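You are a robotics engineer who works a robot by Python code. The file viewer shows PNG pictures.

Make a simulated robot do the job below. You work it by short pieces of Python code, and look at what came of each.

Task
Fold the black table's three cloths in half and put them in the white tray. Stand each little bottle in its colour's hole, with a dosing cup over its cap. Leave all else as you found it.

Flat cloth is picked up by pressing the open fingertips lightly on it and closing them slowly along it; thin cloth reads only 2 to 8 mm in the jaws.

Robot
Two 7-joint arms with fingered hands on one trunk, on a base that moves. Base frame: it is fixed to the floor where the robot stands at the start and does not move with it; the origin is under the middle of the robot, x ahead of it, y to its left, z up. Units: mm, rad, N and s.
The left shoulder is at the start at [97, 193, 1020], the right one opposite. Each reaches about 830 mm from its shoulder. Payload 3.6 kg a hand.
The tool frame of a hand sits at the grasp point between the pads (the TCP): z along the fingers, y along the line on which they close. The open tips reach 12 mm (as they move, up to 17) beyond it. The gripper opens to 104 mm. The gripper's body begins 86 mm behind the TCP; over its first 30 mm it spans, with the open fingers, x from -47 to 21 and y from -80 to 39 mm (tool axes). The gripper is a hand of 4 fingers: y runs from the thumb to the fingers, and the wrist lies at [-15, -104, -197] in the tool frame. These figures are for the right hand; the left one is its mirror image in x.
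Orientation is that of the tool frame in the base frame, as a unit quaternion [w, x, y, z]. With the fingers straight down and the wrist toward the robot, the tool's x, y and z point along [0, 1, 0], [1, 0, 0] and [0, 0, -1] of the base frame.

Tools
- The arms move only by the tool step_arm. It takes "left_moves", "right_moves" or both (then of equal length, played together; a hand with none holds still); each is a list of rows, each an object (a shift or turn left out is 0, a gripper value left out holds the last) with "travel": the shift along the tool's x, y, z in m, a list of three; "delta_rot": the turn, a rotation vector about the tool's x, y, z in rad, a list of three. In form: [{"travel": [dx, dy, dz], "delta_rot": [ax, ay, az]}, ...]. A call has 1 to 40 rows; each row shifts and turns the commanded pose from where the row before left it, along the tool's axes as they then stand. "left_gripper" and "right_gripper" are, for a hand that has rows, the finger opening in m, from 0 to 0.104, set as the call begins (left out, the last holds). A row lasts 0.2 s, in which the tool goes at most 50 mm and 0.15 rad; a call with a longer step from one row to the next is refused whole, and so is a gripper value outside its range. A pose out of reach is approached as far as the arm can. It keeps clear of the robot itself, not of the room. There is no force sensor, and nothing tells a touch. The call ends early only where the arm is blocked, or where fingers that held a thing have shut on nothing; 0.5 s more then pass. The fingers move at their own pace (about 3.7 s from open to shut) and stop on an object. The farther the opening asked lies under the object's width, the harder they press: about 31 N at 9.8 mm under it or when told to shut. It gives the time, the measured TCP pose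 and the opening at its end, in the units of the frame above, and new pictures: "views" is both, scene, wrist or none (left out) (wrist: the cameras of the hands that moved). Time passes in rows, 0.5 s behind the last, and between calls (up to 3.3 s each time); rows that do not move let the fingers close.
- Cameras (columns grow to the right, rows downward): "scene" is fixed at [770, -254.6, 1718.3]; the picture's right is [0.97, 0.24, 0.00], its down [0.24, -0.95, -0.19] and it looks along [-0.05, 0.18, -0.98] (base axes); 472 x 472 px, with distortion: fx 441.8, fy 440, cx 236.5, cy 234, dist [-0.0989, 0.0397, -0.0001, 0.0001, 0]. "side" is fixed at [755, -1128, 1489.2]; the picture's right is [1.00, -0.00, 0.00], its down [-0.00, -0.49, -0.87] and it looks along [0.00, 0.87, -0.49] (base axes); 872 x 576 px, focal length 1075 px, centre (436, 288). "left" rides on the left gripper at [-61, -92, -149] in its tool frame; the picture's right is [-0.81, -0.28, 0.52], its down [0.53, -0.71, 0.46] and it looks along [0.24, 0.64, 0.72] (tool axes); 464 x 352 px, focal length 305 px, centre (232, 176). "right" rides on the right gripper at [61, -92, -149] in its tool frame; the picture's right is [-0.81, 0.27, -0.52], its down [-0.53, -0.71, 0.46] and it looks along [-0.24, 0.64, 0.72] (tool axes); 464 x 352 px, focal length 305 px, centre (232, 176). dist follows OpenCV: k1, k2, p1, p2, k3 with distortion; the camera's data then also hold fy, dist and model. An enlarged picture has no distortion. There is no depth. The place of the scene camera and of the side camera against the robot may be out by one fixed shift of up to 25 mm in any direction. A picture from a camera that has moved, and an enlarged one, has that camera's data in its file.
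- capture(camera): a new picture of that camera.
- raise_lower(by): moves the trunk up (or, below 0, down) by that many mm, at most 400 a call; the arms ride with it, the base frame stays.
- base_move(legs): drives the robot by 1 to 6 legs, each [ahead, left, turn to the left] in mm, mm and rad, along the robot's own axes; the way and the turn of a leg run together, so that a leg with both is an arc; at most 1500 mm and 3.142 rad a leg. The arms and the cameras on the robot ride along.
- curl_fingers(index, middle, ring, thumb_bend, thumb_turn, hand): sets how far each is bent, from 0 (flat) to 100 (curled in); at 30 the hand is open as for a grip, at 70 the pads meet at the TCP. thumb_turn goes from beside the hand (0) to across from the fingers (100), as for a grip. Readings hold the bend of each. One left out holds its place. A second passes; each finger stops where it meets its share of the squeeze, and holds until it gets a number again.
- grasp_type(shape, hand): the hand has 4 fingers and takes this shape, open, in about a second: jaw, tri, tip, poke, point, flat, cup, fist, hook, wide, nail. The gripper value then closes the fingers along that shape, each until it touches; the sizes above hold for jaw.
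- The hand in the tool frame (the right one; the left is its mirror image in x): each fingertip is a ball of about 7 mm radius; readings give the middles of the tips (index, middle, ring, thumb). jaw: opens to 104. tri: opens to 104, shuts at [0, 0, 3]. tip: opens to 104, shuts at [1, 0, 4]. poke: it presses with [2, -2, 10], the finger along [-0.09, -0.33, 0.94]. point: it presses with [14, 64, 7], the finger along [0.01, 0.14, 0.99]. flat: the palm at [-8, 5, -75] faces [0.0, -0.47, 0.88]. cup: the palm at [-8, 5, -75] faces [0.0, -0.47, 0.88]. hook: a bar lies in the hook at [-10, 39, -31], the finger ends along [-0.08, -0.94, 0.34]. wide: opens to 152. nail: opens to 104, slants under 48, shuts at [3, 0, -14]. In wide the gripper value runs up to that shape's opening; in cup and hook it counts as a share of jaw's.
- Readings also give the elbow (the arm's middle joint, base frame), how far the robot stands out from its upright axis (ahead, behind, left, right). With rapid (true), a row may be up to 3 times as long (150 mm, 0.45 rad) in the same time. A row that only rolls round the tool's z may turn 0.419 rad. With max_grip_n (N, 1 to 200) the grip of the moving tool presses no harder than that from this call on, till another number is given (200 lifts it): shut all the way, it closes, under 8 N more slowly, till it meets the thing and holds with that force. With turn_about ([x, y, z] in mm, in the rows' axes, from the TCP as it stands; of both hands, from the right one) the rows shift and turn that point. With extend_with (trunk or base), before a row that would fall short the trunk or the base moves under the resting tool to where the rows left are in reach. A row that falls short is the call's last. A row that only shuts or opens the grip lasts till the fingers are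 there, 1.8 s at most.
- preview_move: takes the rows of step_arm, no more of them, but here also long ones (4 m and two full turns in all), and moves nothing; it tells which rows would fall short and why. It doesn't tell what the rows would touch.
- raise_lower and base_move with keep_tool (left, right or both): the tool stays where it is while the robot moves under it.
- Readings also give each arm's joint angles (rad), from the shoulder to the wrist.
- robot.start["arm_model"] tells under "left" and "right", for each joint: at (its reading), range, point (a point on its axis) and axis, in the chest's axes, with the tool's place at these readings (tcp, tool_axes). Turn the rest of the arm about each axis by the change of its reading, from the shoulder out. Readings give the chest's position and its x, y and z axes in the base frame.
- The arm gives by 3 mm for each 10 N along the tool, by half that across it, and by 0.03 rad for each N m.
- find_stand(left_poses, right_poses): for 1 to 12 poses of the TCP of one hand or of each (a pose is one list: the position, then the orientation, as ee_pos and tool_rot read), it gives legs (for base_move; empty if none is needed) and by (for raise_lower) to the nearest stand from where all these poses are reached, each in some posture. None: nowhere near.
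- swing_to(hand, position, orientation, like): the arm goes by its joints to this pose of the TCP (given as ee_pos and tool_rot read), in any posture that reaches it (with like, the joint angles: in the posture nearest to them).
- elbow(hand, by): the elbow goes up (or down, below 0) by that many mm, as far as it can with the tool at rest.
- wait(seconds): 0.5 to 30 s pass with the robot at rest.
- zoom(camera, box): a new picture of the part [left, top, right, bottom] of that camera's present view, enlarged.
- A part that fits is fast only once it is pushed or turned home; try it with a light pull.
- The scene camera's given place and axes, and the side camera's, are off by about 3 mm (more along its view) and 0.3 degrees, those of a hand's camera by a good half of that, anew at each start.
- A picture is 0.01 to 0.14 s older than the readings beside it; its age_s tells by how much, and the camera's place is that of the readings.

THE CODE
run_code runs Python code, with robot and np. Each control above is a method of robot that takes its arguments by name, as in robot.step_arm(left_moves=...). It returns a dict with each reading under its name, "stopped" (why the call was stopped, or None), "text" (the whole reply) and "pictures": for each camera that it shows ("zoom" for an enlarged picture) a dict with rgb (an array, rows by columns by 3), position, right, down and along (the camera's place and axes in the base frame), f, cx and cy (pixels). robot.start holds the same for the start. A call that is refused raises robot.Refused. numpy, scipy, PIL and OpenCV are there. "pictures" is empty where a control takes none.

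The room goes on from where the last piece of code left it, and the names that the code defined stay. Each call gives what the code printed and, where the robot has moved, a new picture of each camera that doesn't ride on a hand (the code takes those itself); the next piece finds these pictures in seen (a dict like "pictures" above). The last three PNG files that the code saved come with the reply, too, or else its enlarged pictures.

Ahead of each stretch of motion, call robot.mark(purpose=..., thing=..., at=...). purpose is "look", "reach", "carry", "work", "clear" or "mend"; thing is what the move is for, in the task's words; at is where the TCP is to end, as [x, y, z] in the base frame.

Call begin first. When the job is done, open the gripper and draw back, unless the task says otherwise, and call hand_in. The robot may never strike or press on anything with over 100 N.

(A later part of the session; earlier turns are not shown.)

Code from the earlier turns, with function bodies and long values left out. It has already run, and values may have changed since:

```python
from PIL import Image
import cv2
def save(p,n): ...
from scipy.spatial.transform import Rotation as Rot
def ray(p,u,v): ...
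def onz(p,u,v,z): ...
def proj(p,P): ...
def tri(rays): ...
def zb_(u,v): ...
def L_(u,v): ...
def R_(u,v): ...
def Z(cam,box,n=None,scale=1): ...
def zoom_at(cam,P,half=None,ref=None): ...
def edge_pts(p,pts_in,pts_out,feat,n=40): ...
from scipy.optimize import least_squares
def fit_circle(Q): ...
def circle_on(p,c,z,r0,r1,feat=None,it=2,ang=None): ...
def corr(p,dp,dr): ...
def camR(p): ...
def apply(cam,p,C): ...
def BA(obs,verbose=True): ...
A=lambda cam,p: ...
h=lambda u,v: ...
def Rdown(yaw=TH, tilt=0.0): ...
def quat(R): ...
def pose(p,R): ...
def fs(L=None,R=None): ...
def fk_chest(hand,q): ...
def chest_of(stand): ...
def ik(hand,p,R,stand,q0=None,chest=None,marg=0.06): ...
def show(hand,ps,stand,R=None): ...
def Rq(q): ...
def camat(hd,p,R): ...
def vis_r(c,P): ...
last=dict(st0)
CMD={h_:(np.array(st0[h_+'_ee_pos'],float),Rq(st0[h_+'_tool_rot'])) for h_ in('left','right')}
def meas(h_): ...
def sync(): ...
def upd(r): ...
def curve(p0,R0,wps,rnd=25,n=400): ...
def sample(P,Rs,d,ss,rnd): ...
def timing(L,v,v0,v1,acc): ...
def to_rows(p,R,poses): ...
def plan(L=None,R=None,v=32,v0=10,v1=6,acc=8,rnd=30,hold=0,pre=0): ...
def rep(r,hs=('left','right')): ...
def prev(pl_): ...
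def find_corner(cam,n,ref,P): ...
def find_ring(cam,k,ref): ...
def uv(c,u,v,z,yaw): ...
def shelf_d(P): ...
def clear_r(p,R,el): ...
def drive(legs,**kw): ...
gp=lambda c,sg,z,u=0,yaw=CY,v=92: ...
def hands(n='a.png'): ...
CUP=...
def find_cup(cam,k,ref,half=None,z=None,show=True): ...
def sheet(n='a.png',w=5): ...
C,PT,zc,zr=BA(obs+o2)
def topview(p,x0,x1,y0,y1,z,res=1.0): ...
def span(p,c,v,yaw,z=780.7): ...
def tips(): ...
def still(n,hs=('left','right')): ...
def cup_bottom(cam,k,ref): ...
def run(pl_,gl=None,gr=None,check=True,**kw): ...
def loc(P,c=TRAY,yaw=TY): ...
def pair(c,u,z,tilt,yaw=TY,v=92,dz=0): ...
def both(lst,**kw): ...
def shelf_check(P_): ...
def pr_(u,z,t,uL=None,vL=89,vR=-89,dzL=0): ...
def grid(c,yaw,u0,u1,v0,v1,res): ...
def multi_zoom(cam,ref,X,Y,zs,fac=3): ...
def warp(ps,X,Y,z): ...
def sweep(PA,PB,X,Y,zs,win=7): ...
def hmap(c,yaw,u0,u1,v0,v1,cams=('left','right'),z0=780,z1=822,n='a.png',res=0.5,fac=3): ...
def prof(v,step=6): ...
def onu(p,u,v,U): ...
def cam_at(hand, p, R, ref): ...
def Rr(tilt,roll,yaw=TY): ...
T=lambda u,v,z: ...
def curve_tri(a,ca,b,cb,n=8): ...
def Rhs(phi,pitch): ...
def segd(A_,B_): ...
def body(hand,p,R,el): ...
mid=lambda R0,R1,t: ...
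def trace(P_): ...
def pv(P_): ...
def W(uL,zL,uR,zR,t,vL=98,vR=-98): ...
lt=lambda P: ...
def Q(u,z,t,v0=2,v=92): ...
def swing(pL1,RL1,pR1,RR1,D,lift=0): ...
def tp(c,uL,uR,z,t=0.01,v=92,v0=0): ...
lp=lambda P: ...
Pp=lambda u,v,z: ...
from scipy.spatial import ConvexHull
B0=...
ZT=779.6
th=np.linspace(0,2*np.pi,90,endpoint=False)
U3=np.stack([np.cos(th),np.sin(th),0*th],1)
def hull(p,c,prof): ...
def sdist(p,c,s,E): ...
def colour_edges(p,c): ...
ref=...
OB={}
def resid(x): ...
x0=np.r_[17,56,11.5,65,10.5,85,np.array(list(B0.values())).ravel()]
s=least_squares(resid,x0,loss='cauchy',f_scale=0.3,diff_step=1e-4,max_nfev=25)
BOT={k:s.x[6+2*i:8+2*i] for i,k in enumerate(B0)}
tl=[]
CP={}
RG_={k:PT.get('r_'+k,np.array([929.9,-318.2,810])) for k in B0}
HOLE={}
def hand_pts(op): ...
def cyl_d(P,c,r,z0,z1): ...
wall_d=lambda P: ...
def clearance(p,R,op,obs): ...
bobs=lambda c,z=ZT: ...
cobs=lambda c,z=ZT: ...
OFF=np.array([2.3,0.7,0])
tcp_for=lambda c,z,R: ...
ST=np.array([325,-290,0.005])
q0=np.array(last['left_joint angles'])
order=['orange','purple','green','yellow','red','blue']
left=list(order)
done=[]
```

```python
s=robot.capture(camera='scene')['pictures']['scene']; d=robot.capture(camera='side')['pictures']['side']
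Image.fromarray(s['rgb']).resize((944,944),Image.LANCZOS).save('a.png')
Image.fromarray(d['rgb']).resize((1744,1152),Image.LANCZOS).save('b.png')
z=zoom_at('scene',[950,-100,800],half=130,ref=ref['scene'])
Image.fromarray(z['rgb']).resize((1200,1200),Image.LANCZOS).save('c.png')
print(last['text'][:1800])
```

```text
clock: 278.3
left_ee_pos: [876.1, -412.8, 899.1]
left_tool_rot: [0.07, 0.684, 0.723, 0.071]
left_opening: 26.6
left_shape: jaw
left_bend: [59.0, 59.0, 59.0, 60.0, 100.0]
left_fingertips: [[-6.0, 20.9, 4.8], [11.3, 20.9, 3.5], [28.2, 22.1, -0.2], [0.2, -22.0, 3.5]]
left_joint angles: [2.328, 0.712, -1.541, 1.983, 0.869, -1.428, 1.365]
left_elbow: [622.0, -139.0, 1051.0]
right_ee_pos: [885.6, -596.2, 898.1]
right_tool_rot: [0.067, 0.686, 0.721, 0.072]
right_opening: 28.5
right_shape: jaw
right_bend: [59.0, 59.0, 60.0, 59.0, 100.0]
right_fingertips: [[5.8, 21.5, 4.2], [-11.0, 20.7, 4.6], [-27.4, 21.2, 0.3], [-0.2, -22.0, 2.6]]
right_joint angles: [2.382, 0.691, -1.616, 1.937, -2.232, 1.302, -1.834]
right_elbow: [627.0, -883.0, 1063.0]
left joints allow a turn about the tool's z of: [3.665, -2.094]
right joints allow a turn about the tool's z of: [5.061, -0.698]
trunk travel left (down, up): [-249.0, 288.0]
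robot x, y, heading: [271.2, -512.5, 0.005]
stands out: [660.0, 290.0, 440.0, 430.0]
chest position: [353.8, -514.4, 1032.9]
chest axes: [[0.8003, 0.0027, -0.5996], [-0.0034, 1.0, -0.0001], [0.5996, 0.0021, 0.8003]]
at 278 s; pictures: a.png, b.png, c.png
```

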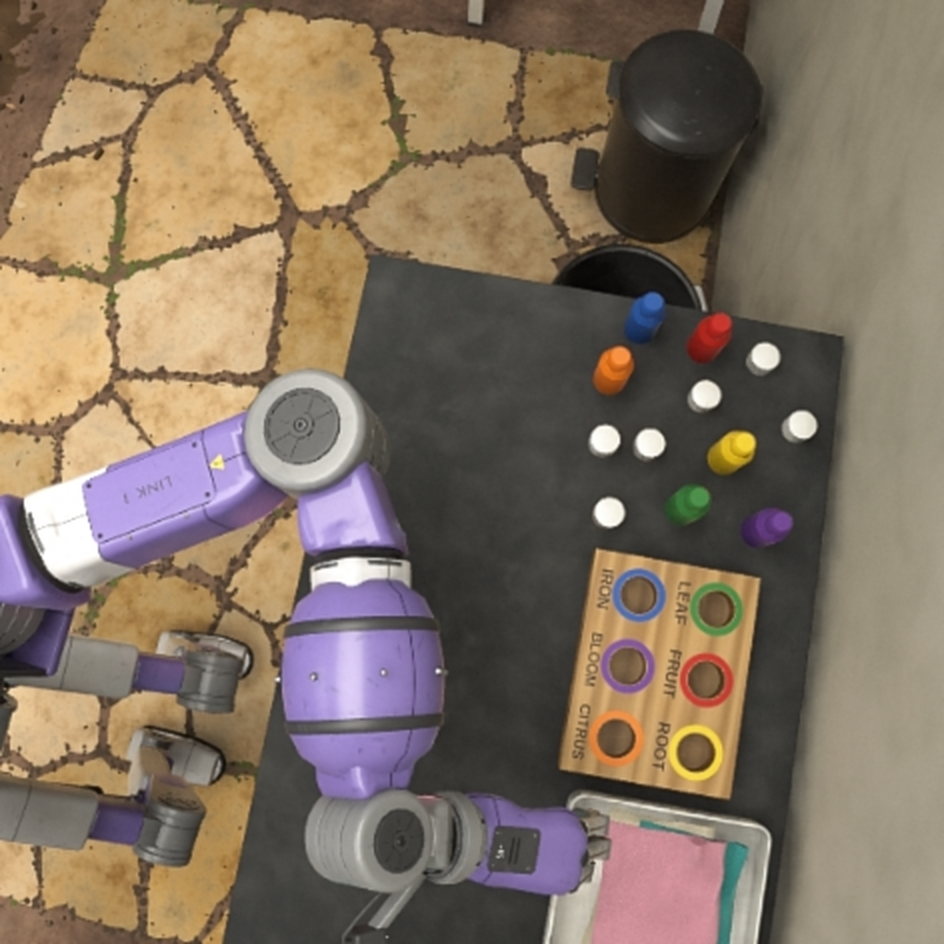

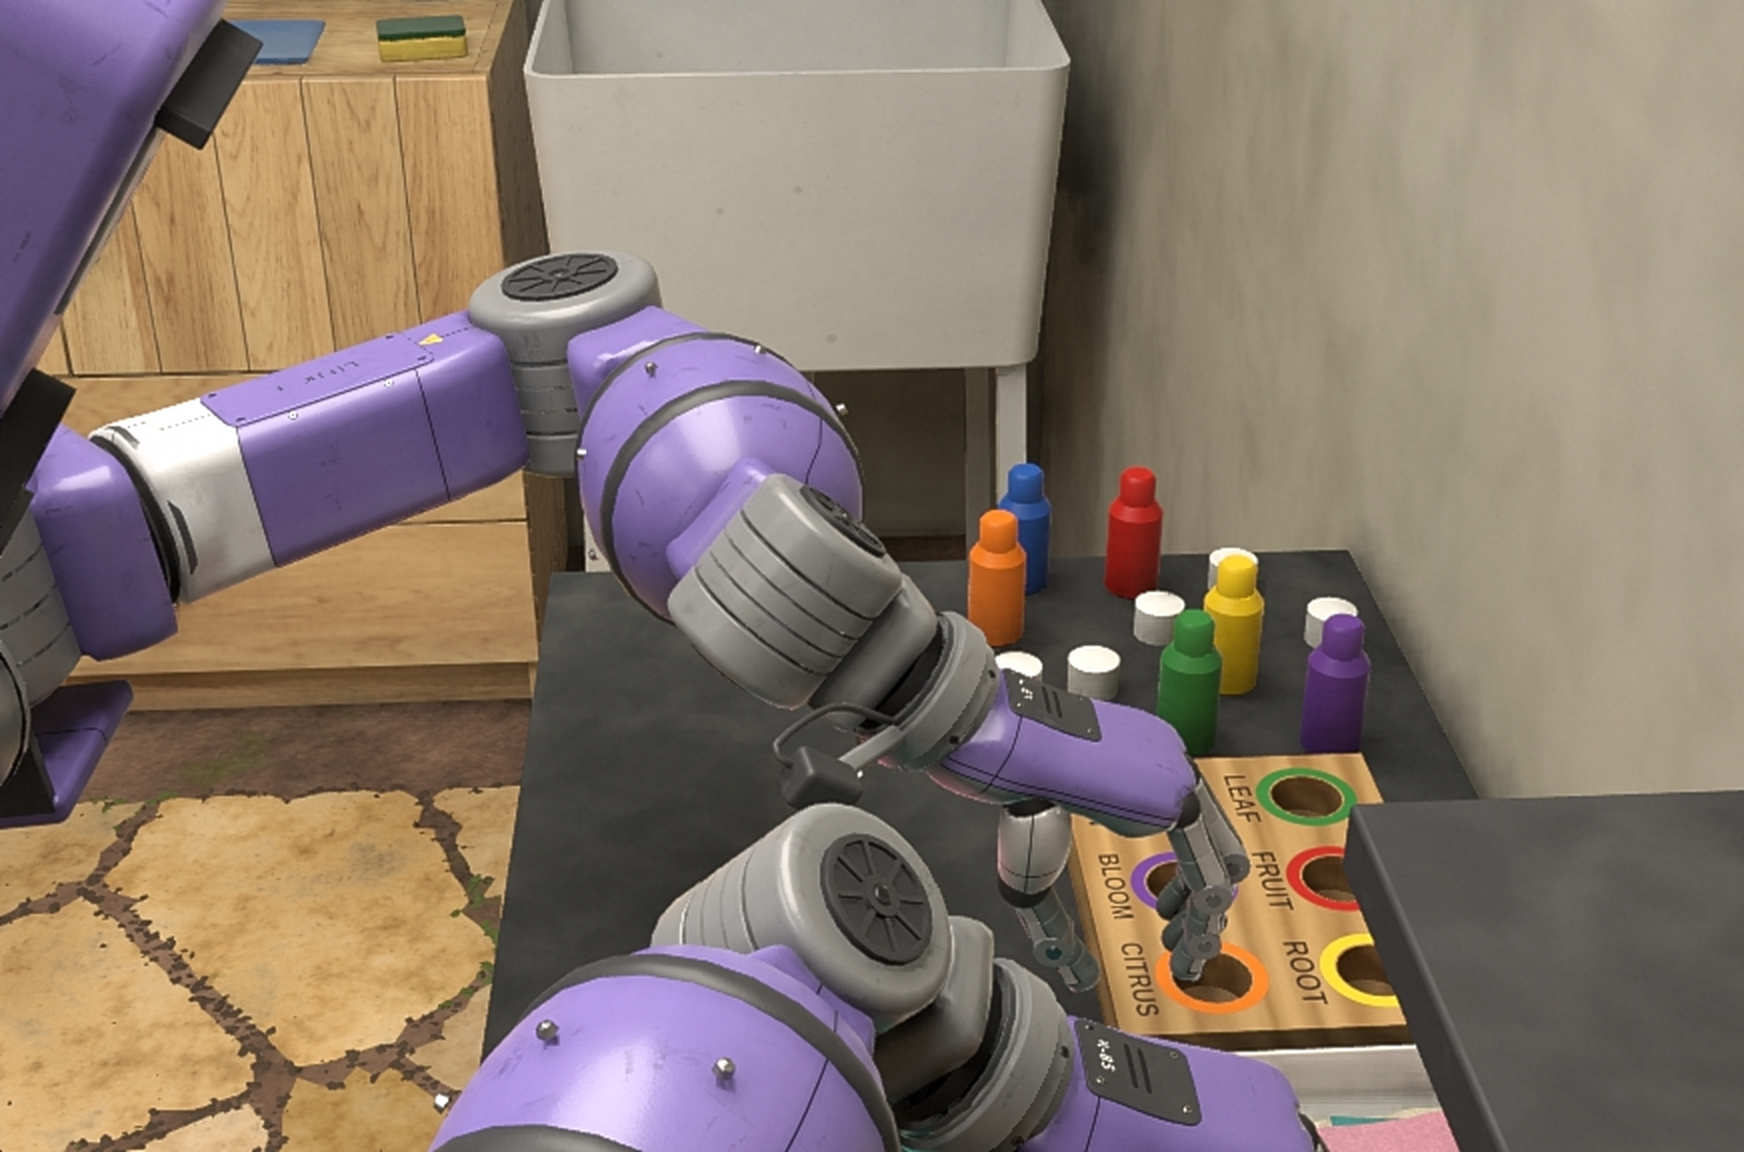

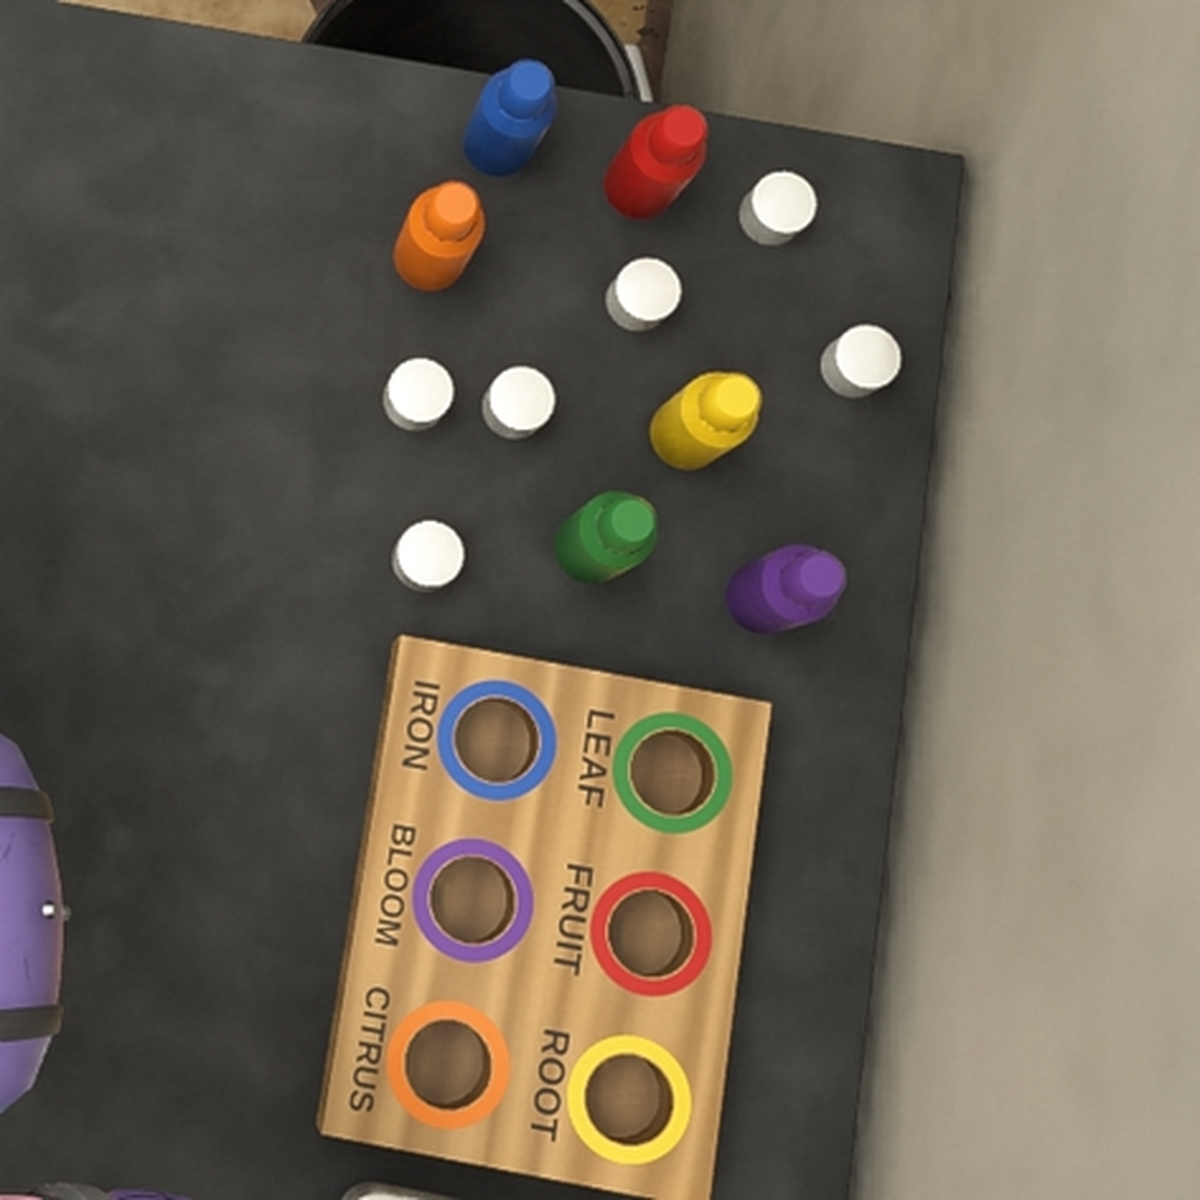

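```python
import itertools
names=list(BOT); yaws=[0.2,0,-0.2,-0.4,-0.6,-0.8]
ZP,ZQ=831.6,838.0
def cl(c,z,yaw,op,obs):
    R=Rdown(yaw,0); return min(clearance(tcp_for(c,z+dz,R),R,op,obs) for dz in (0,15,30,45))
cupobs=sum([cobs(c) for c in CP.values()],[])
pk={};pt={}
for n in names:
    for y in yaws:
        pk[n,y,None]=cl(BOT[n],ZP,y,46,cupobs); pt[n,y,None]=cl(HOLE[n],ZQ,y,44,[])
        for m in names:
            if m!=n:
                pk[n,y,m]=cl(BOT[n],ZP,y,46,bobs(BOT[m])); pt[n,y,m]=cl(HOLE[n],ZQ,y,44,bobs(HOLE[m],786))
res=[]
for o in itertools.permutations(names):
    w=[];ys=[]
    for i,n in enumerate(o):
        a=max((min([pk[n,y,None]]+[pk[n,y,m] for m in o[i+1:]]+[20])-abs(y+0.4)*2,y) for y in yaws)
        b=max((min([pt[n,y,None]]+[pt[n,y,m] for m in o[:i]]+[20])-abs(y+0.4)*2,y) for y in yaws)
        w+= [a[0],b[0]]; ys.append((a[1],b[1]))
    res.append((round(min(w),1),round(np.mean(w),1),o,ys,np.round(w).astype(int).tolist()))
res.sort(key=lambda r:(-r[0],-r[1]))
for r in res[:12]: print(r)
```

```text
(np.float64(12.6), np.float64(19.3), ('orange', 'yellow', 'purple', 'red', 'blue', 'green'), [(-0.4, -0.4), (-0.4, -0.4), (0.2, -0.4), (-0.8, -0.4), (-0.4, -0.4), (-0.4, -0.4)], [20, 20, 20, 20, 13, 20, 19, 20, 20, 20, 20, 20])
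(np.float64(12.6), np.float64(19.3), ('orange', 'purple', 'red', 'blue', 'yellow', 'green'), [(-0.4, -0.4), (0.2, -0.4), (-0.8, -0.4), (-0.4, -0.4), (-0.4, -0.4), (-0.4, -0.4)], [20, 20, 13, 20, 19, 20, 20, 20, 20, 20, 20, 20])
(np.float64(12.6), np.float64(19.3), ('orange', 'purple', 'red', 'blue', 'green', 'yellow'), [(-0.4, -0.4), (0.2, -0.4), (-0.8, -0.4), (-0.4, -0.4), (-0.4, -0.4), (-0.4, -0.4)], [20, 20, 13, 20, 19, 20, 20, 20, 20, 20, 20, 20])
(np.float64(12.6), np.float64(19.3), ('orange', 'purple', 'red', 'yellow', 'blue', 'green'), [(-0.4, -0.4), (0.2, -0.4), (-0.8, -0.4), (-0.4, -0.4), (-0.4, -0.4), (-0.4, -0.4)], [20, 20, 13, 20, 19, 20, 20, 20, 20, 20, 20, 20])
(np.float64(12.6), np.float64(19.3), ('orange', 'purple', 'yellow', 'red', 'blue', 'green'), [(-0.4, -0.4), (0.2, -0.4), (-0.4, -0.4), (-0.8, -0.4), (-0.4, -0.4), (-0.4, -0.4)], [20, 20, 13, 20, 20, 20, 19, 20, 20, 20, 20, 20])
(np.float64(12.6), np.float64(19.3), ('purple', 'red', 'blue', 'orange', 'yellow', 'green'), [(0.2, -0.4), (-0.8, -0.4), (-0.4, -0.4), (-0.4, -0.4), (-0.4, -0.4), (-0.4, -0.4)], [13, 20, 19, 20, 20, 20, 20, 20, 20, 20, 20, 20])
(np.float64(12.6), np.float64(19.3), ('purple', 'red', 'blue', 'orange', 'green', 'yellow'), [(0.2, -0.4), (-0.8, -0.4), (-0.4, -0.4), (-0.4, -0.4), (-0.4, -0.4), (-0.4, -0.4)], [13, 20, 19, 20, 20, 20, 20, 20, 20, 20, 20, 20])
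(np.float64(12.6), np.float64(19.3), ('purple', 'red', 'blue', 'green', 'orange', 'yellow'), [(0.2, -0.4), (-0.8, -0.4), (-0.4, -0.4), (-0.4, -0.4), (-0.4, -0.4), (-0.4, -0.4)], [13, 20, 19, 20, 20, 20, 20, 20, 20, 20, 20, 20])
(np.float64(12.6), np.float64(19.3), ('purple', 'red', 'orange', 'blue', 'yellow', 'green'), [(0.2, -0.4), (-0.8, -0.4), (-0.4, -0.4), (-0.4, -0.4), (-0.4, -0.4), (-0.4, -0.4)], [13, 20, 19, 20, 20, 20, 20, 20, 20, 20, 20, 20])
(np.float64(12.6), np.float64(19.3), ('purple', 'red', 'orange', 'blue', 'green', 'yellow'), [(0.2, -0.4), (-0.8, -0.4), (-0.4, -0.4), (-0.4, -0.4), (-0.4, -0.4), (-0.4, -0.4)], [13, 20, 19, 20, 20, 20, 20, 20, 20, 20, 20, 20])
(np.float64(12.6), np.float64(19.3), ('purple', 'red', 'orange', 'yellow', 'blue', 'green'), [(0.2, -0.4), (-0.8, -0.4), (-0.4, -0.4), (-0.4, -0.4), (-0.4, -0.4), (-0.4, -0.4)], [13, 20, 19, 20, 20, 20, 20, 20, 20, 20, 20, 20])
(np.float64(12.6), np.float64(19.3), ('purple', 'orange', 'red', 'blue', 'yellow', 'green'), [(0.2, -0.4), (-0.4, -0.4), (-0.8, -0.4), (-0.4, -0.4), (-0.4, -0.4), (-0.4, -0.4)], [13, 20, 20, 20, 19, 20, 20, 20, 20, 20, 20, 20])
at 278 s; pictures: none, as the robot has not moved
```

```python
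ORDER=['orange','yellow','purple','red','blue','green']
YAW=dict(orange=(-0.4,-0.4),yellow=(-0.4,-0.4),purple=(0.1,-0.3),red=(-0.7,-0.4),blue=(-0.4,-0.4),green=(-0.4,-0.4))
robot.mark(purpose='reach',thing='orange little bottle',at=[847,50,832])
r=drive([[55,222,0]])
print(meas('left')[0],meas('right')[0],last['left_joint angles'],last['stands out'])
```

```text
base [327.8, -295.1, 0.005] stopped None t 281.0
[ 930.4 -193.8  898.9] [ 940.5 -377.   898.2] [2.328, 0.712, -1.541, 1.983, 0.871, -1.429, 1.365] [660.0, 290.0, 440.0, 430.0]
at 281 s; pictures: scene, side
```

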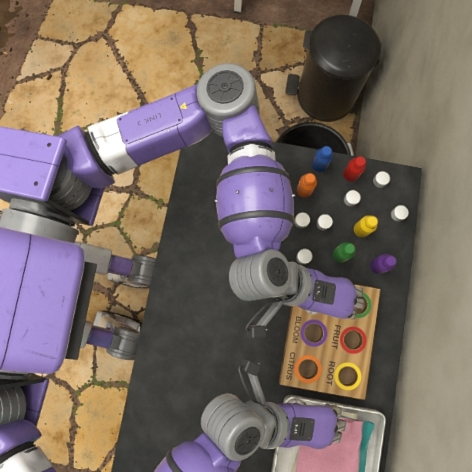

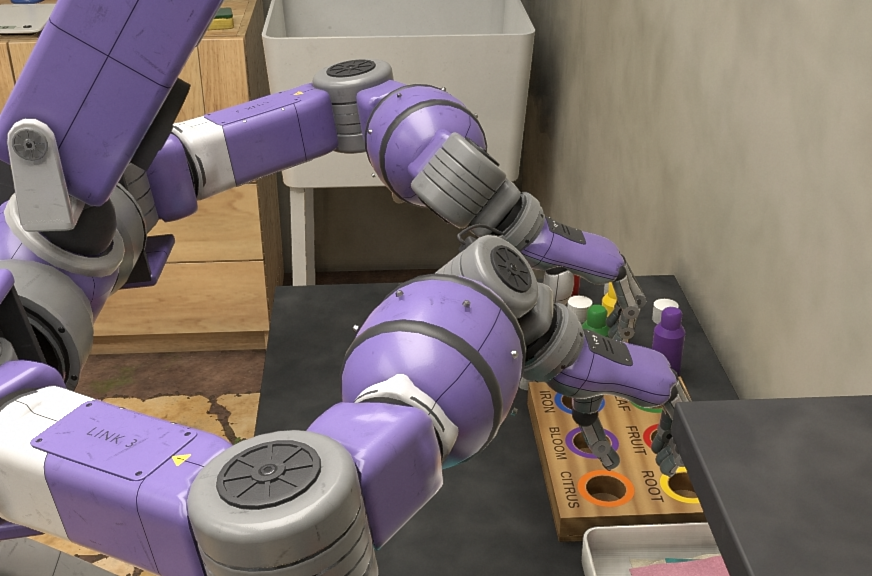

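```python
from PIL import ImageDraw
def overlay(cam,p,name,scale=3,extra=None,bots=True):
    q=A(cam,p); im=Image.fromarray(p['rgb']).resize((p['rgb'].shape[1]*scale,p['rgb'].shape[0]*scale),Image.LANCZOS); dr=ImageDraw.Draw(im)
    th=np.linspace(0,2*np.pi,36,endpoint=False); U=np.stack([np.cos(th),np.sin(th),0*th],1)
    def circ(c,z,r,col):
        P=np.array([c[0],c[1],z])+U*r
        if ((P-q['position'])@q['along']).min()<20: return
        for u,v in (proj(q,P)+.5)*scale: dr.ellipse([u-1.2,v-1.2,u+1.2,v+1.2],fill=col)
    for c in HOLE.values(): circ(c,810,18.8,(0,255,255))
    if bots:
        for c in BOT.values(): circ(c,ZT+1,17.2,(255,255,255)); circ(c,ZT+84,10.5,(255,255,255))
        for c in CP.values(): circ(c,801.4,15,(255,0,255))
    for e in extra or []: circ(*e)
    im.save(name); return q
a=robot.capture(camera='left')['pictures']['left']; b=robot.capture(camera='right')['pictures']['right']
qa=overlay('left',a,'a.png'); qb=overlay('right',b,'b.png')
for nm,q in (('L',qa),('R',qb)):
    for n,c in HOLE.items():
        u,v=proj(q,np.array([*c,810.]))
        if 30<u<434 and 30<v<322:
            try:
                cc,rr,res,E=circle_on(q,c,810,23,31); print(nm,n,(cc[:2]-c).round(1),round(rr,1),round(res,2))
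            except Exception as e: print(n,e)
```

```text
L blue [0.1 0.7] 27.0 0.01
L red [0.4 0.7] 26.9 0.15
L yellow [0.5 0.5] 26.9 0.12
L green [0.3 0.7] 26.9 0.17
L purple [0.2 0.6] 27.0 0.04
R red [0.4 0.7] 26.9 0.11
R orange [0.3 0.7] 27.0 0.06
R yellow [0.4 0.6] 26.9 0.12
at 281 s; pictures: a.png, b.png
```

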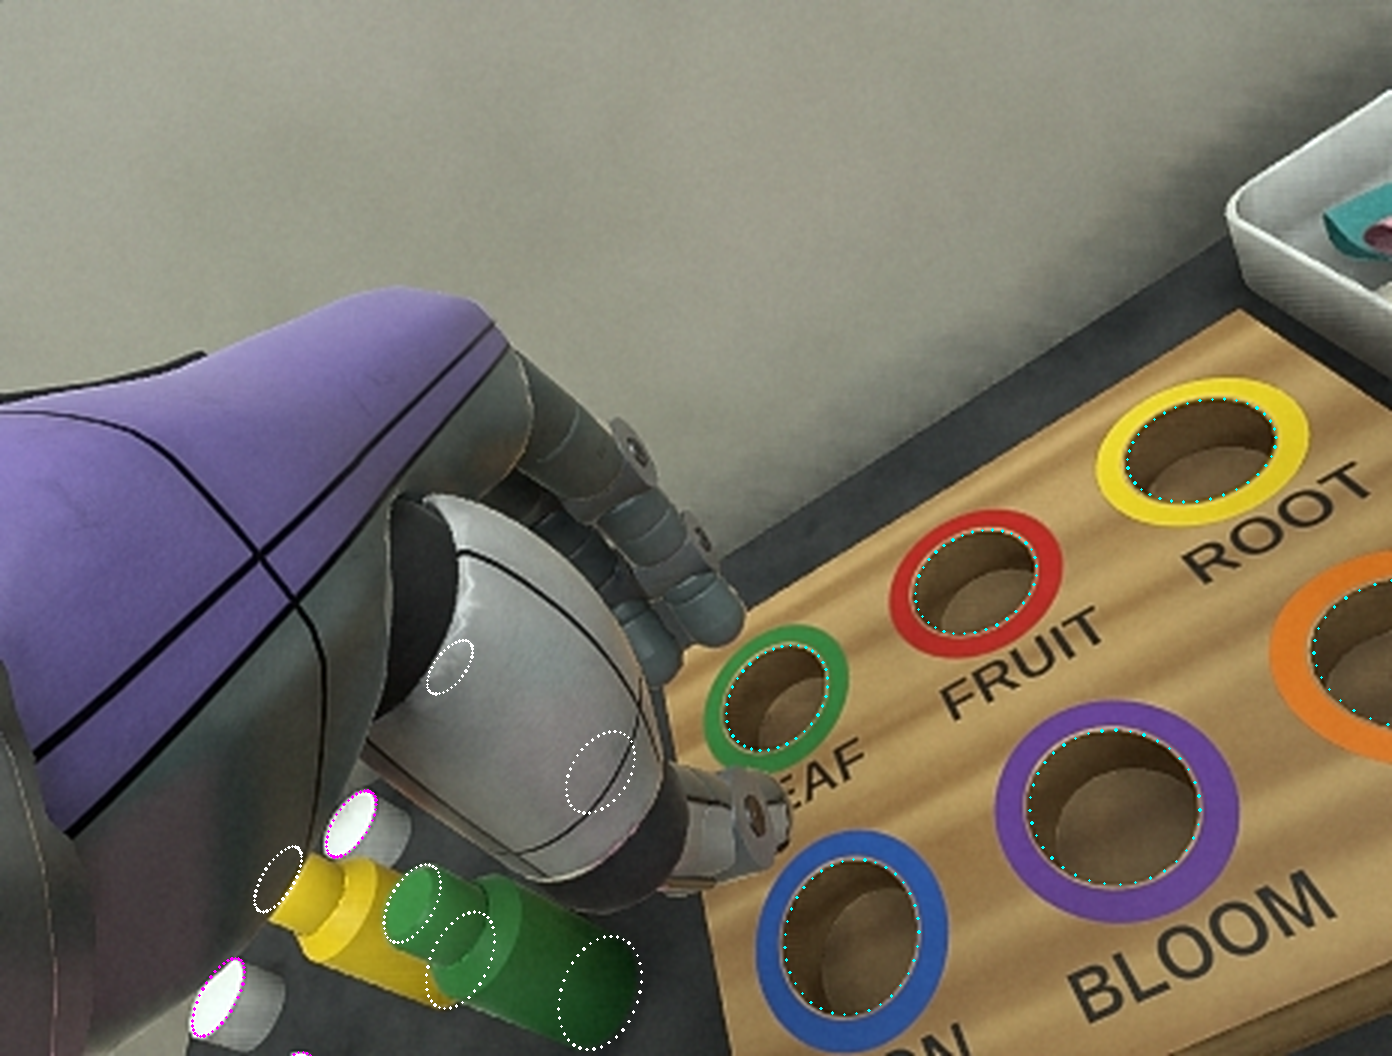

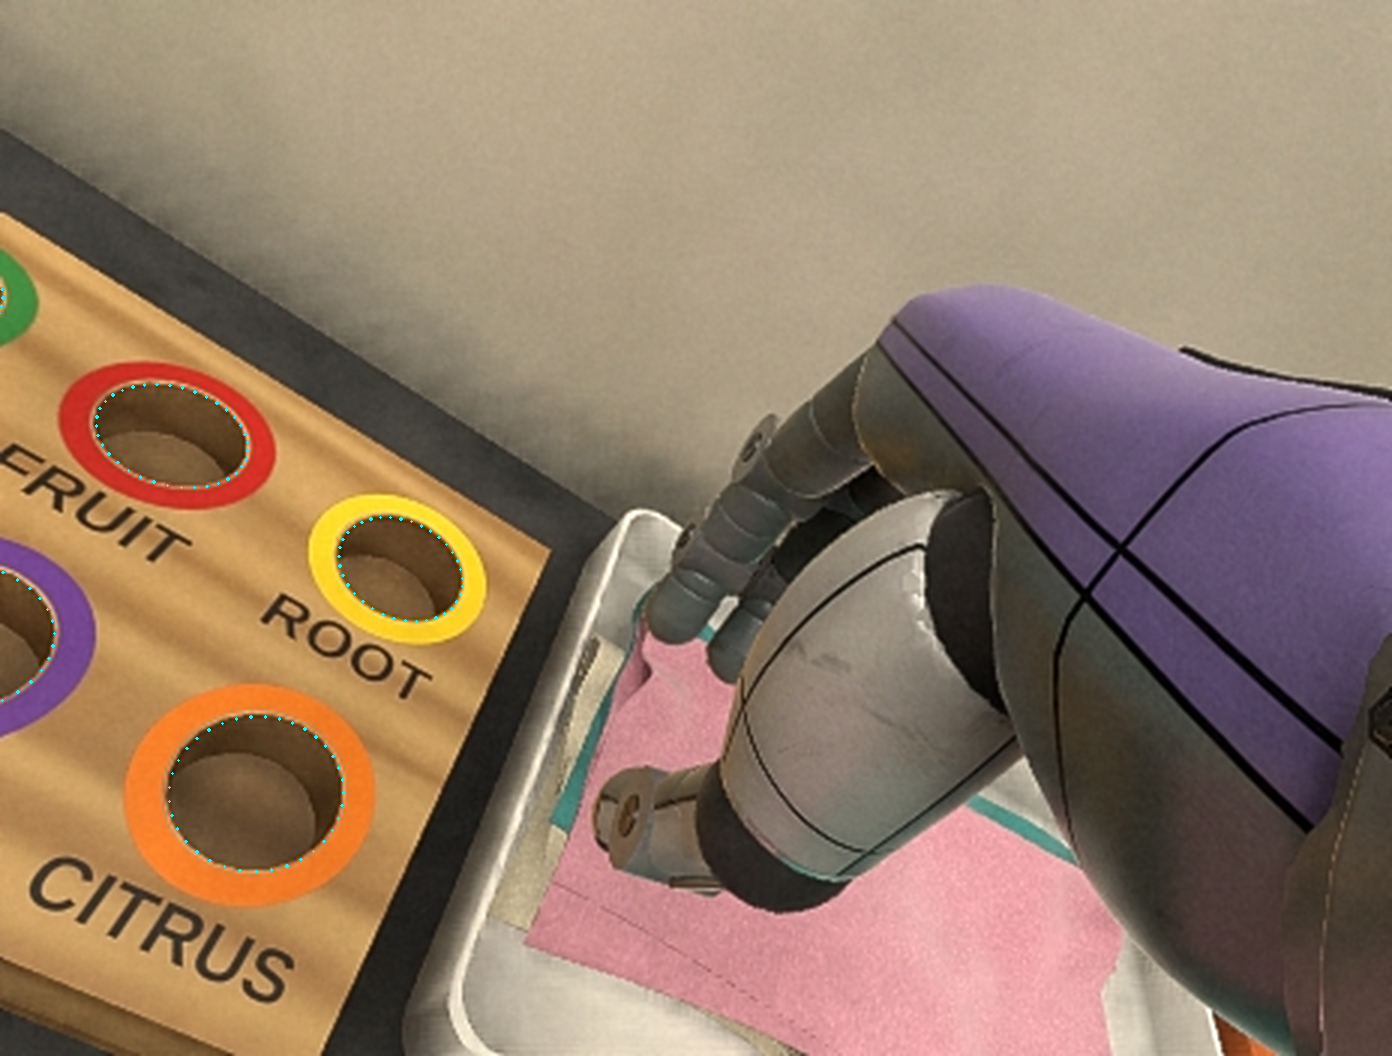

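```python
SH=np.array([0.3,0.65])
for D_ in (HOLE,BOT,CP):
    for k in D_: D_[k]=D_[k]+SH
UP=lambda p,z:np.array([p[0],p[1],z])
def path_clear(P_,op,obs):
    out=[]; prev=CMD['left']
    for p,R in P_['left']:
        out.append(min(clearance(prev[0]+(p-prev[0])*t,R,op,obs) for t in (0.33,0.66,1))); prev=(p,R)
    return np.round(out).astype(int).tolist()
R1=Rdown(YAW['orange'][0],0); g=tcp_for(BOT['orange'],ZP+1.0,R1)
Rp=Rdown(0.7,0.3); pp=np.array([770,-540,900.])
P_=plan(L=[(UP(g,902),R1),(g,R1)],R=[(pp,Rp)],v=34,v0=10,v1=5,acc=7,rnd=25)
print(len(P_['left']),pv(P_)); print(trace(P_))
obs=cupobs+sum([bobs(BOT[m]) for m in names],[])
print(path_clear(P_,46,obs))
print([p.round().tolist() for p,R in P_['left']])
q=cam_at('right',pp,Rp,qb); print(q['position'].round(),{n:proj(q,np.array([*c,840])).round().tolist() for n,c in HOLE.items()})
```

```text
13 right hand would fall short: row 12, 13 (row 12: joint 7 at its end (1 is at the shoulder); short by 14.0 mm and 0.035 rad; another posture of the arm reaches the last pose; with extend_with the robot looks for a place from which 
[(223, 156, np.float64(-2.2), np.float64(1.3)), (247, 184, np.float64(-2.2), np.float64(1.3)), (280, 222, np.float64(-2.2), np.float64(1.2)), (322, 269, np.float64(-2.2), np.float64(1.2)), (374, 326, np.float64(-2.2), np.float64(1.1)), (426, 380, np.float64(-2.1), np.float64(1.0)), (478, 436, np.float64(-2.1), np.float64(1.0)), (530, 491, np.float64(-2.0), np.float64(0.9)), (581, 546, np.float64(-1.8), np.float64(0.8)), (614, 577, np.float64(-1.7), np.float64(0.8)), (630, 589, np.float64(-1.6), np.float64(0.6)), (642, 598, np.float64(-1.6), np.float64(0.5)), (646, 602, np.float64(-1.6), np.float64(0.4))]
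[75, 63, 49, 36, 31, 31, 40, 36, 28, 16, 11, 6, 6]
[[927.0, -184.0, 899.0], [922.0, -170.0, 899.0], [915.0, -150.0, 899.0], [906.0, -124.0, 900.0], [895.0, -92.0, 900.0], [884.0, -60.0, 901.0], [872.0, -28.0, 901.0], [861.0, 4.0, 901.0], [850.0, 35.0, 900.0], [846.0, 48.0, 881.0], [846.0, 49.0, 856.0], [846.0, 49.0, 840.0], [846.0, 49.0, 833.0]]
[ 631. -577. 1015.] {'blue': [135.0, 33.0], 'red': [196.0, 73.0], 'orange': [186.0, 98.0], 'yellow': [221.0, 102.0], 'green': [173.0, 45.0], 'purple': [159.0, 64.0]}
at 281 s; pictures: scene, side
```

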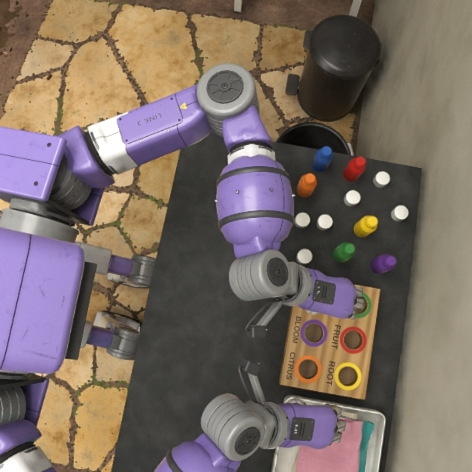

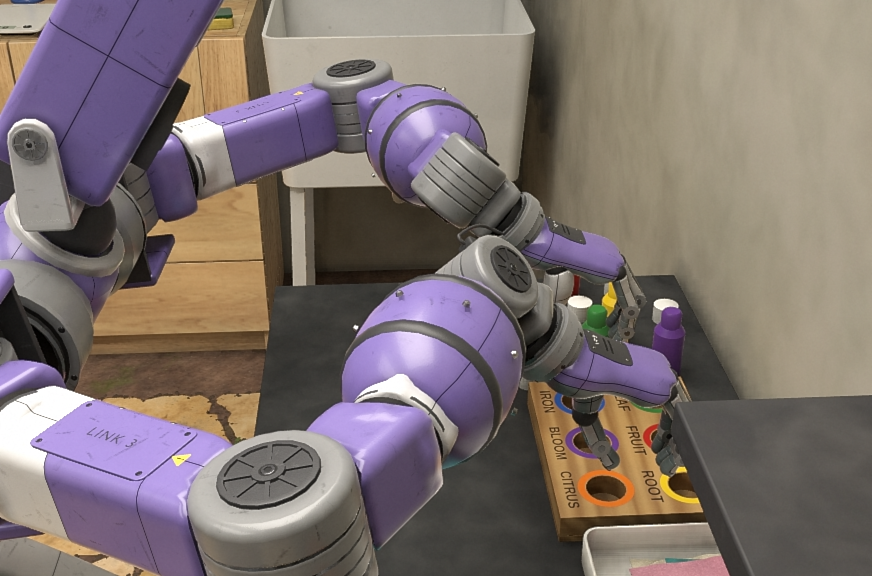

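```python
for pp,yw,tl in [([770,-540,900],0.45,0.3),([780,-540,900],0.5,0.35),([780,-520,900],0.55,0.35),([790,-540,900],0.55,0.3),([780,-520,890],0.5,0.45)]:
    pp=np.array(pp,float);Rp=Rdown(yw,tl)
    P_=plan(L=[(UP(g,908),R1),(g,R1)],R=[(pp,Rp)],v=34,v0=10,v1=4,acc=6,rnd=22)
    q=cam_at('right',pp,Rp,qb); print(pp,yw,tl,len(P_['left']),pv(P_)[:120]); print('   ',{n:proj(q,np.array([*c,840])).round().tolist() for n,c in HOLE.items()})
```

```text
[ 770. -540.  900.] 0.45 0.3 14 every row is in reach
    {'blue': [62.0, -1.0], 'red': [142.0, 41.0], 'orange': [138.0, 74.0], 'yellow': [175.0, 73.0], 'green': [109.0, 10.0], 'purple': [99.0, 36.0]}
[ 780. -540.  900.] 0.5 0.35 14 every row is in reach
    {'blue': [67.0, 15.0], 'red': [143.0, 57.0], 'orange': [137.0, 87.0], 'yellow': [175.0, 88.0], 'green': [113.0, 27.0], 'purple': [101.0, 50.0]}
[ 780. -520.  900.] 0.55 0.35 14 every row is in reach
    {'blue': [90.0, 31.0], 'red': [162.0, 71.0], 'orange': [157.0, 102.0], 'yellow': [192.0, 102.0], 'green': [133.0, 42.0], 'purple': [122.0, 65.0]}
[ 790. -540.  900.] 0.55 0.3 14 every row is in reach
    {'blue': [80.0, 9.0], 'red': [155.0, 52.0], 'orange': [147.0, 82.0], 'yellow': [186.0, 84.0], 'green': [127.0, 21.0], 'purple': [112.0, 45.0]}
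[ 780. -520.  890.] 0.5 0.45 14 every row is in reach
    {'blue': [68.0, 38.0], 'red': [143.0, 79.0], 'orange': [141.0, 107.0], 'yellow': [176.0, 109.0], 'green': [112.0, 50.0], 'purple': [103.0, 71.0]}
at 281 s; pictures: scene, side
```

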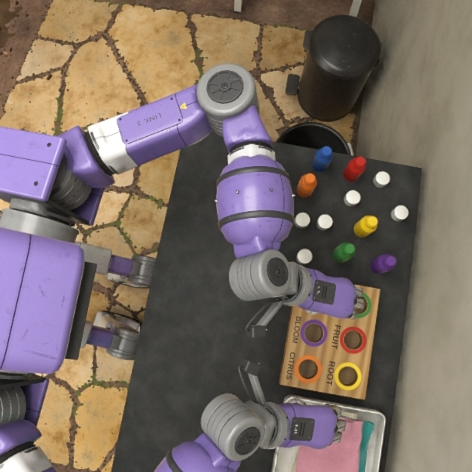

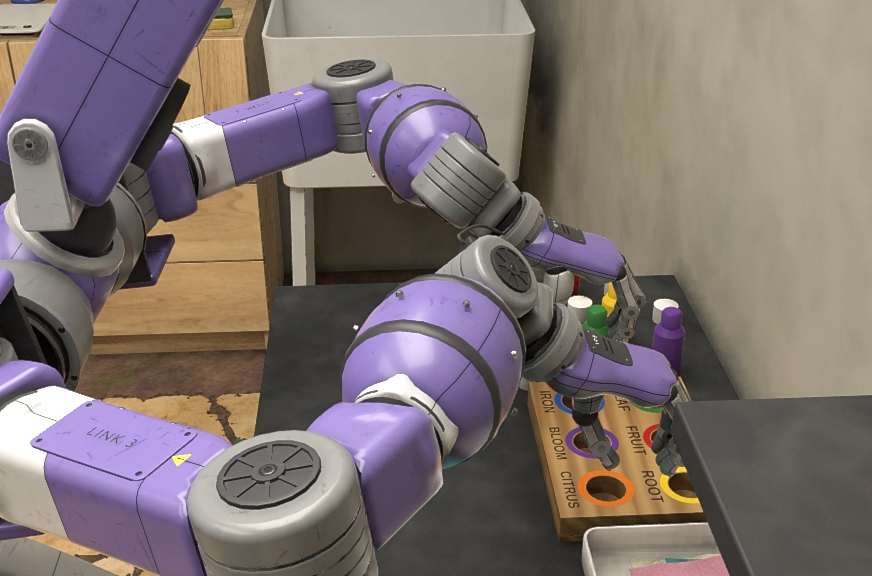

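```python
pp=np.array([780,-525,900.]);Rp=Rdown(0.52,0.5)
P_=plan(L=[(UP(g,908),R1),(g,R1)],R=[(pp,Rp)],v=34,v0=10,v1=4,acc=6,rnd=22)
print(pv(P_),path_clear(P_,46,obs))
robot.mark(purpose='reach',thing='orange little bottle',at=g.round().tolist())
r=run(P_,gl=47)
def err(hd='left'):
    p,R=meas(hd); return (p-CMD[hd][0]).round(1),(Rot.from_matrix(R@CMD[hd][1].T).as_rotvec()*1000).round(1)
print(err(),last['left_fingertips'],last['left_opening'],last['left_joint angles'])
a=robot.capture(camera='left')['pictures']['left']; qa=overlay('left',a,'a.png')
z=zoom_at('side',[847,50,830],ref=ref['side']); Image.fromarray(z['rgb']).save('b.png')
```

```text
every row is in reach [75, 64, 51, 39, 35, 33, 40, 44, 34, 25, 12, 7, 6, 6]
t 284.3 stopped None
  left [846.2  49.3 832.4] err [ 0.5  0.7 -0.2] rot [ 4. -2.  1.] open 45.1 el [484.0, 205.0, 1020.0]
  right [ 780.4 -524.9  899.9] err [ 0.4  0.1 -0.1] rot [ 0.  1. -2.] open 28.5 el [391.0, -800.0, 1016.0]
(array([ 0.5,  0.7, -0.2]), array([ 3.9, -2.2,  1.3])) [[-6.0, 30.5, 3.4], [10.9, 30.0, 3.9], [27.9, 31.2, 0.2], [0.3, -31.0, 3.6]] 45.1 [2.161, 1.464, -1.485, 1.929, 1.529, -0.958, 0.073]
at 284 s; pictures: scene, side, a.png, b.png
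```

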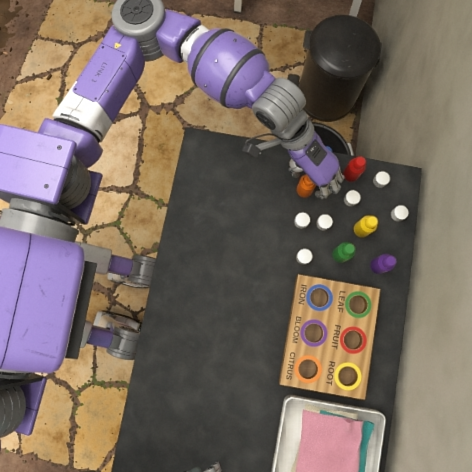

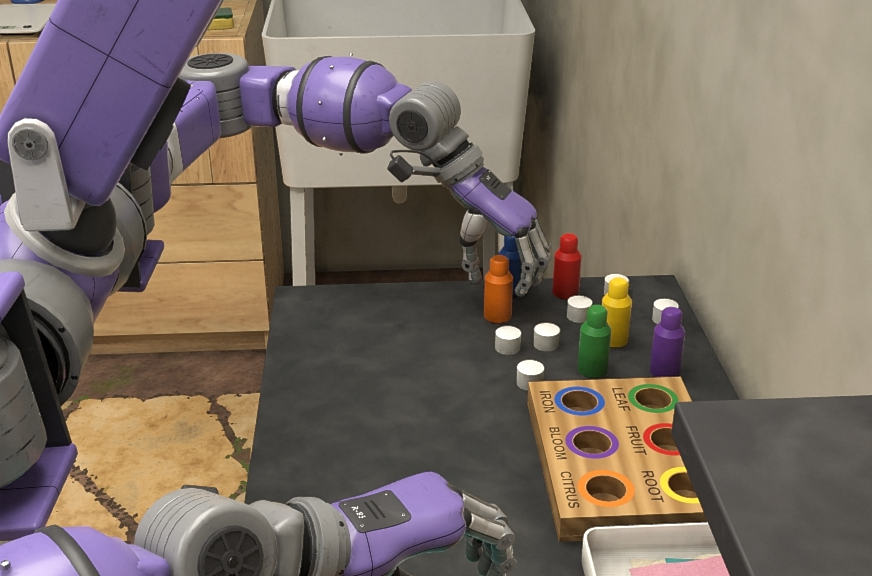

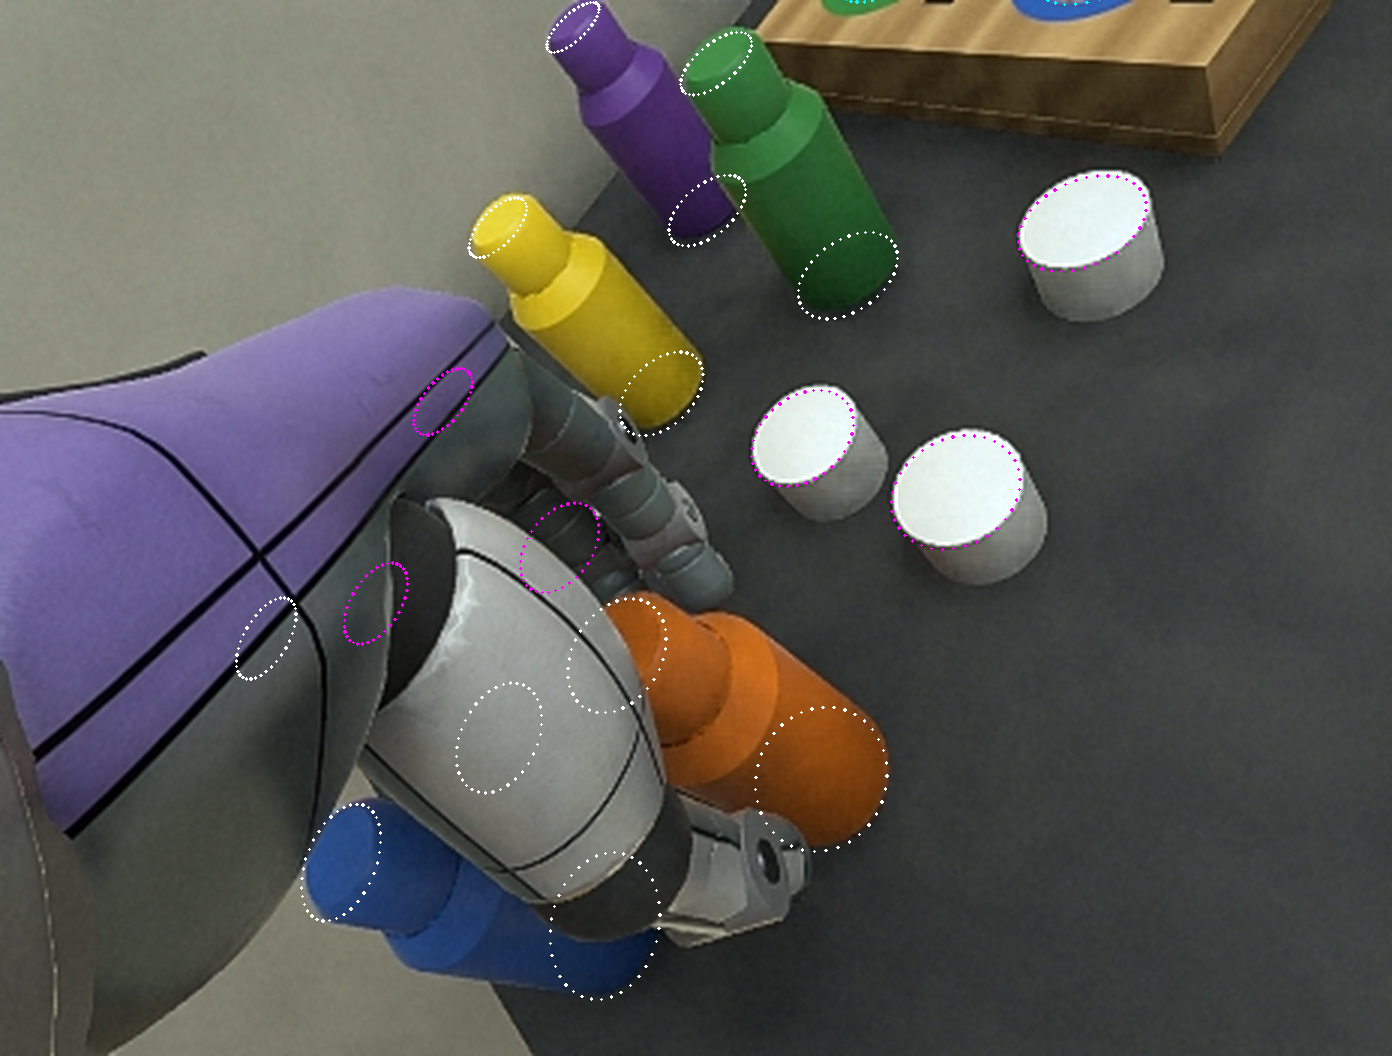

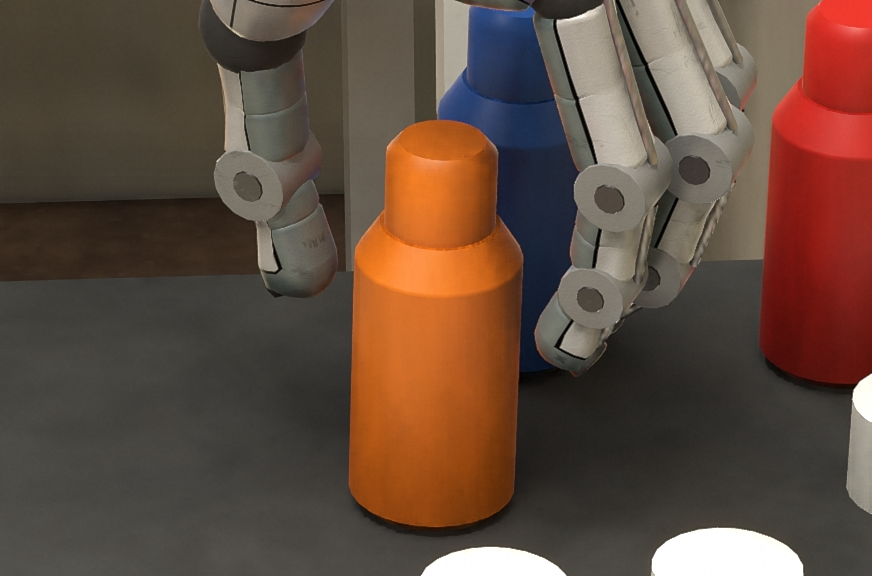

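```python
z0=z; a0=a
r=run(still(2,('left',)),gl=24,max_grip_n=10)
print(err(),last['left_fingertips'],last['left_opening'],last['left_bend']); print(r['text'][:400])
a=robot.capture(camera='left')['pictures']['left']; qa=overlay('left',a,'a.png')
z=zoom_at('side',[847,50,830],ref=ref['side']); Image.fromarray(z['rgb']).save('b.png')
```

```text
t 285.7 stopped None
  left [846.3  49.4 832.6] err [0.6 0.8 0. ] rot [ 5. -4.  1.] open 28.2 el [484.0, 205.0, 1020.0]
(array([0.6, 0.8, 0. ]), array([ 5. , -3.9,  1.3])) [[-5.9, 21.2, 3.5], [10.5, 18.9, 4.2], [27.4, 16.6, 0.1], [-0.3, -21.4, 3.1]] 28.2 [58.0, 60.0, 63.0, 59.0, 100.0]
clock: 285.7
left_ee_pos: [846.3, 49.4, 832.6]
left_tool_rot: [-0.001, 0.833, 0.553, 0.003]
left_opening: 28.2
left_shape: jaw
left_bend: [58.0, 60.0, 63.0, 59.0, 100.0]
left_fingertips: [[-5.9, 21.2, 3.5], [10.5, 18.9, 4.2], [27.4, 16.6, 0.1], [-0.3, -21.4, 3.1]]
left_joint angles: [2.161, 1.464, -1.484, 1.929, 1.529, -0.958, 0.073]
left_elbow: [484.0, 205.0, 1020.0]
right_ee_pos: [780.4, -524.8,
at 286 s; pictures: scene, side, a.png, b.png
```

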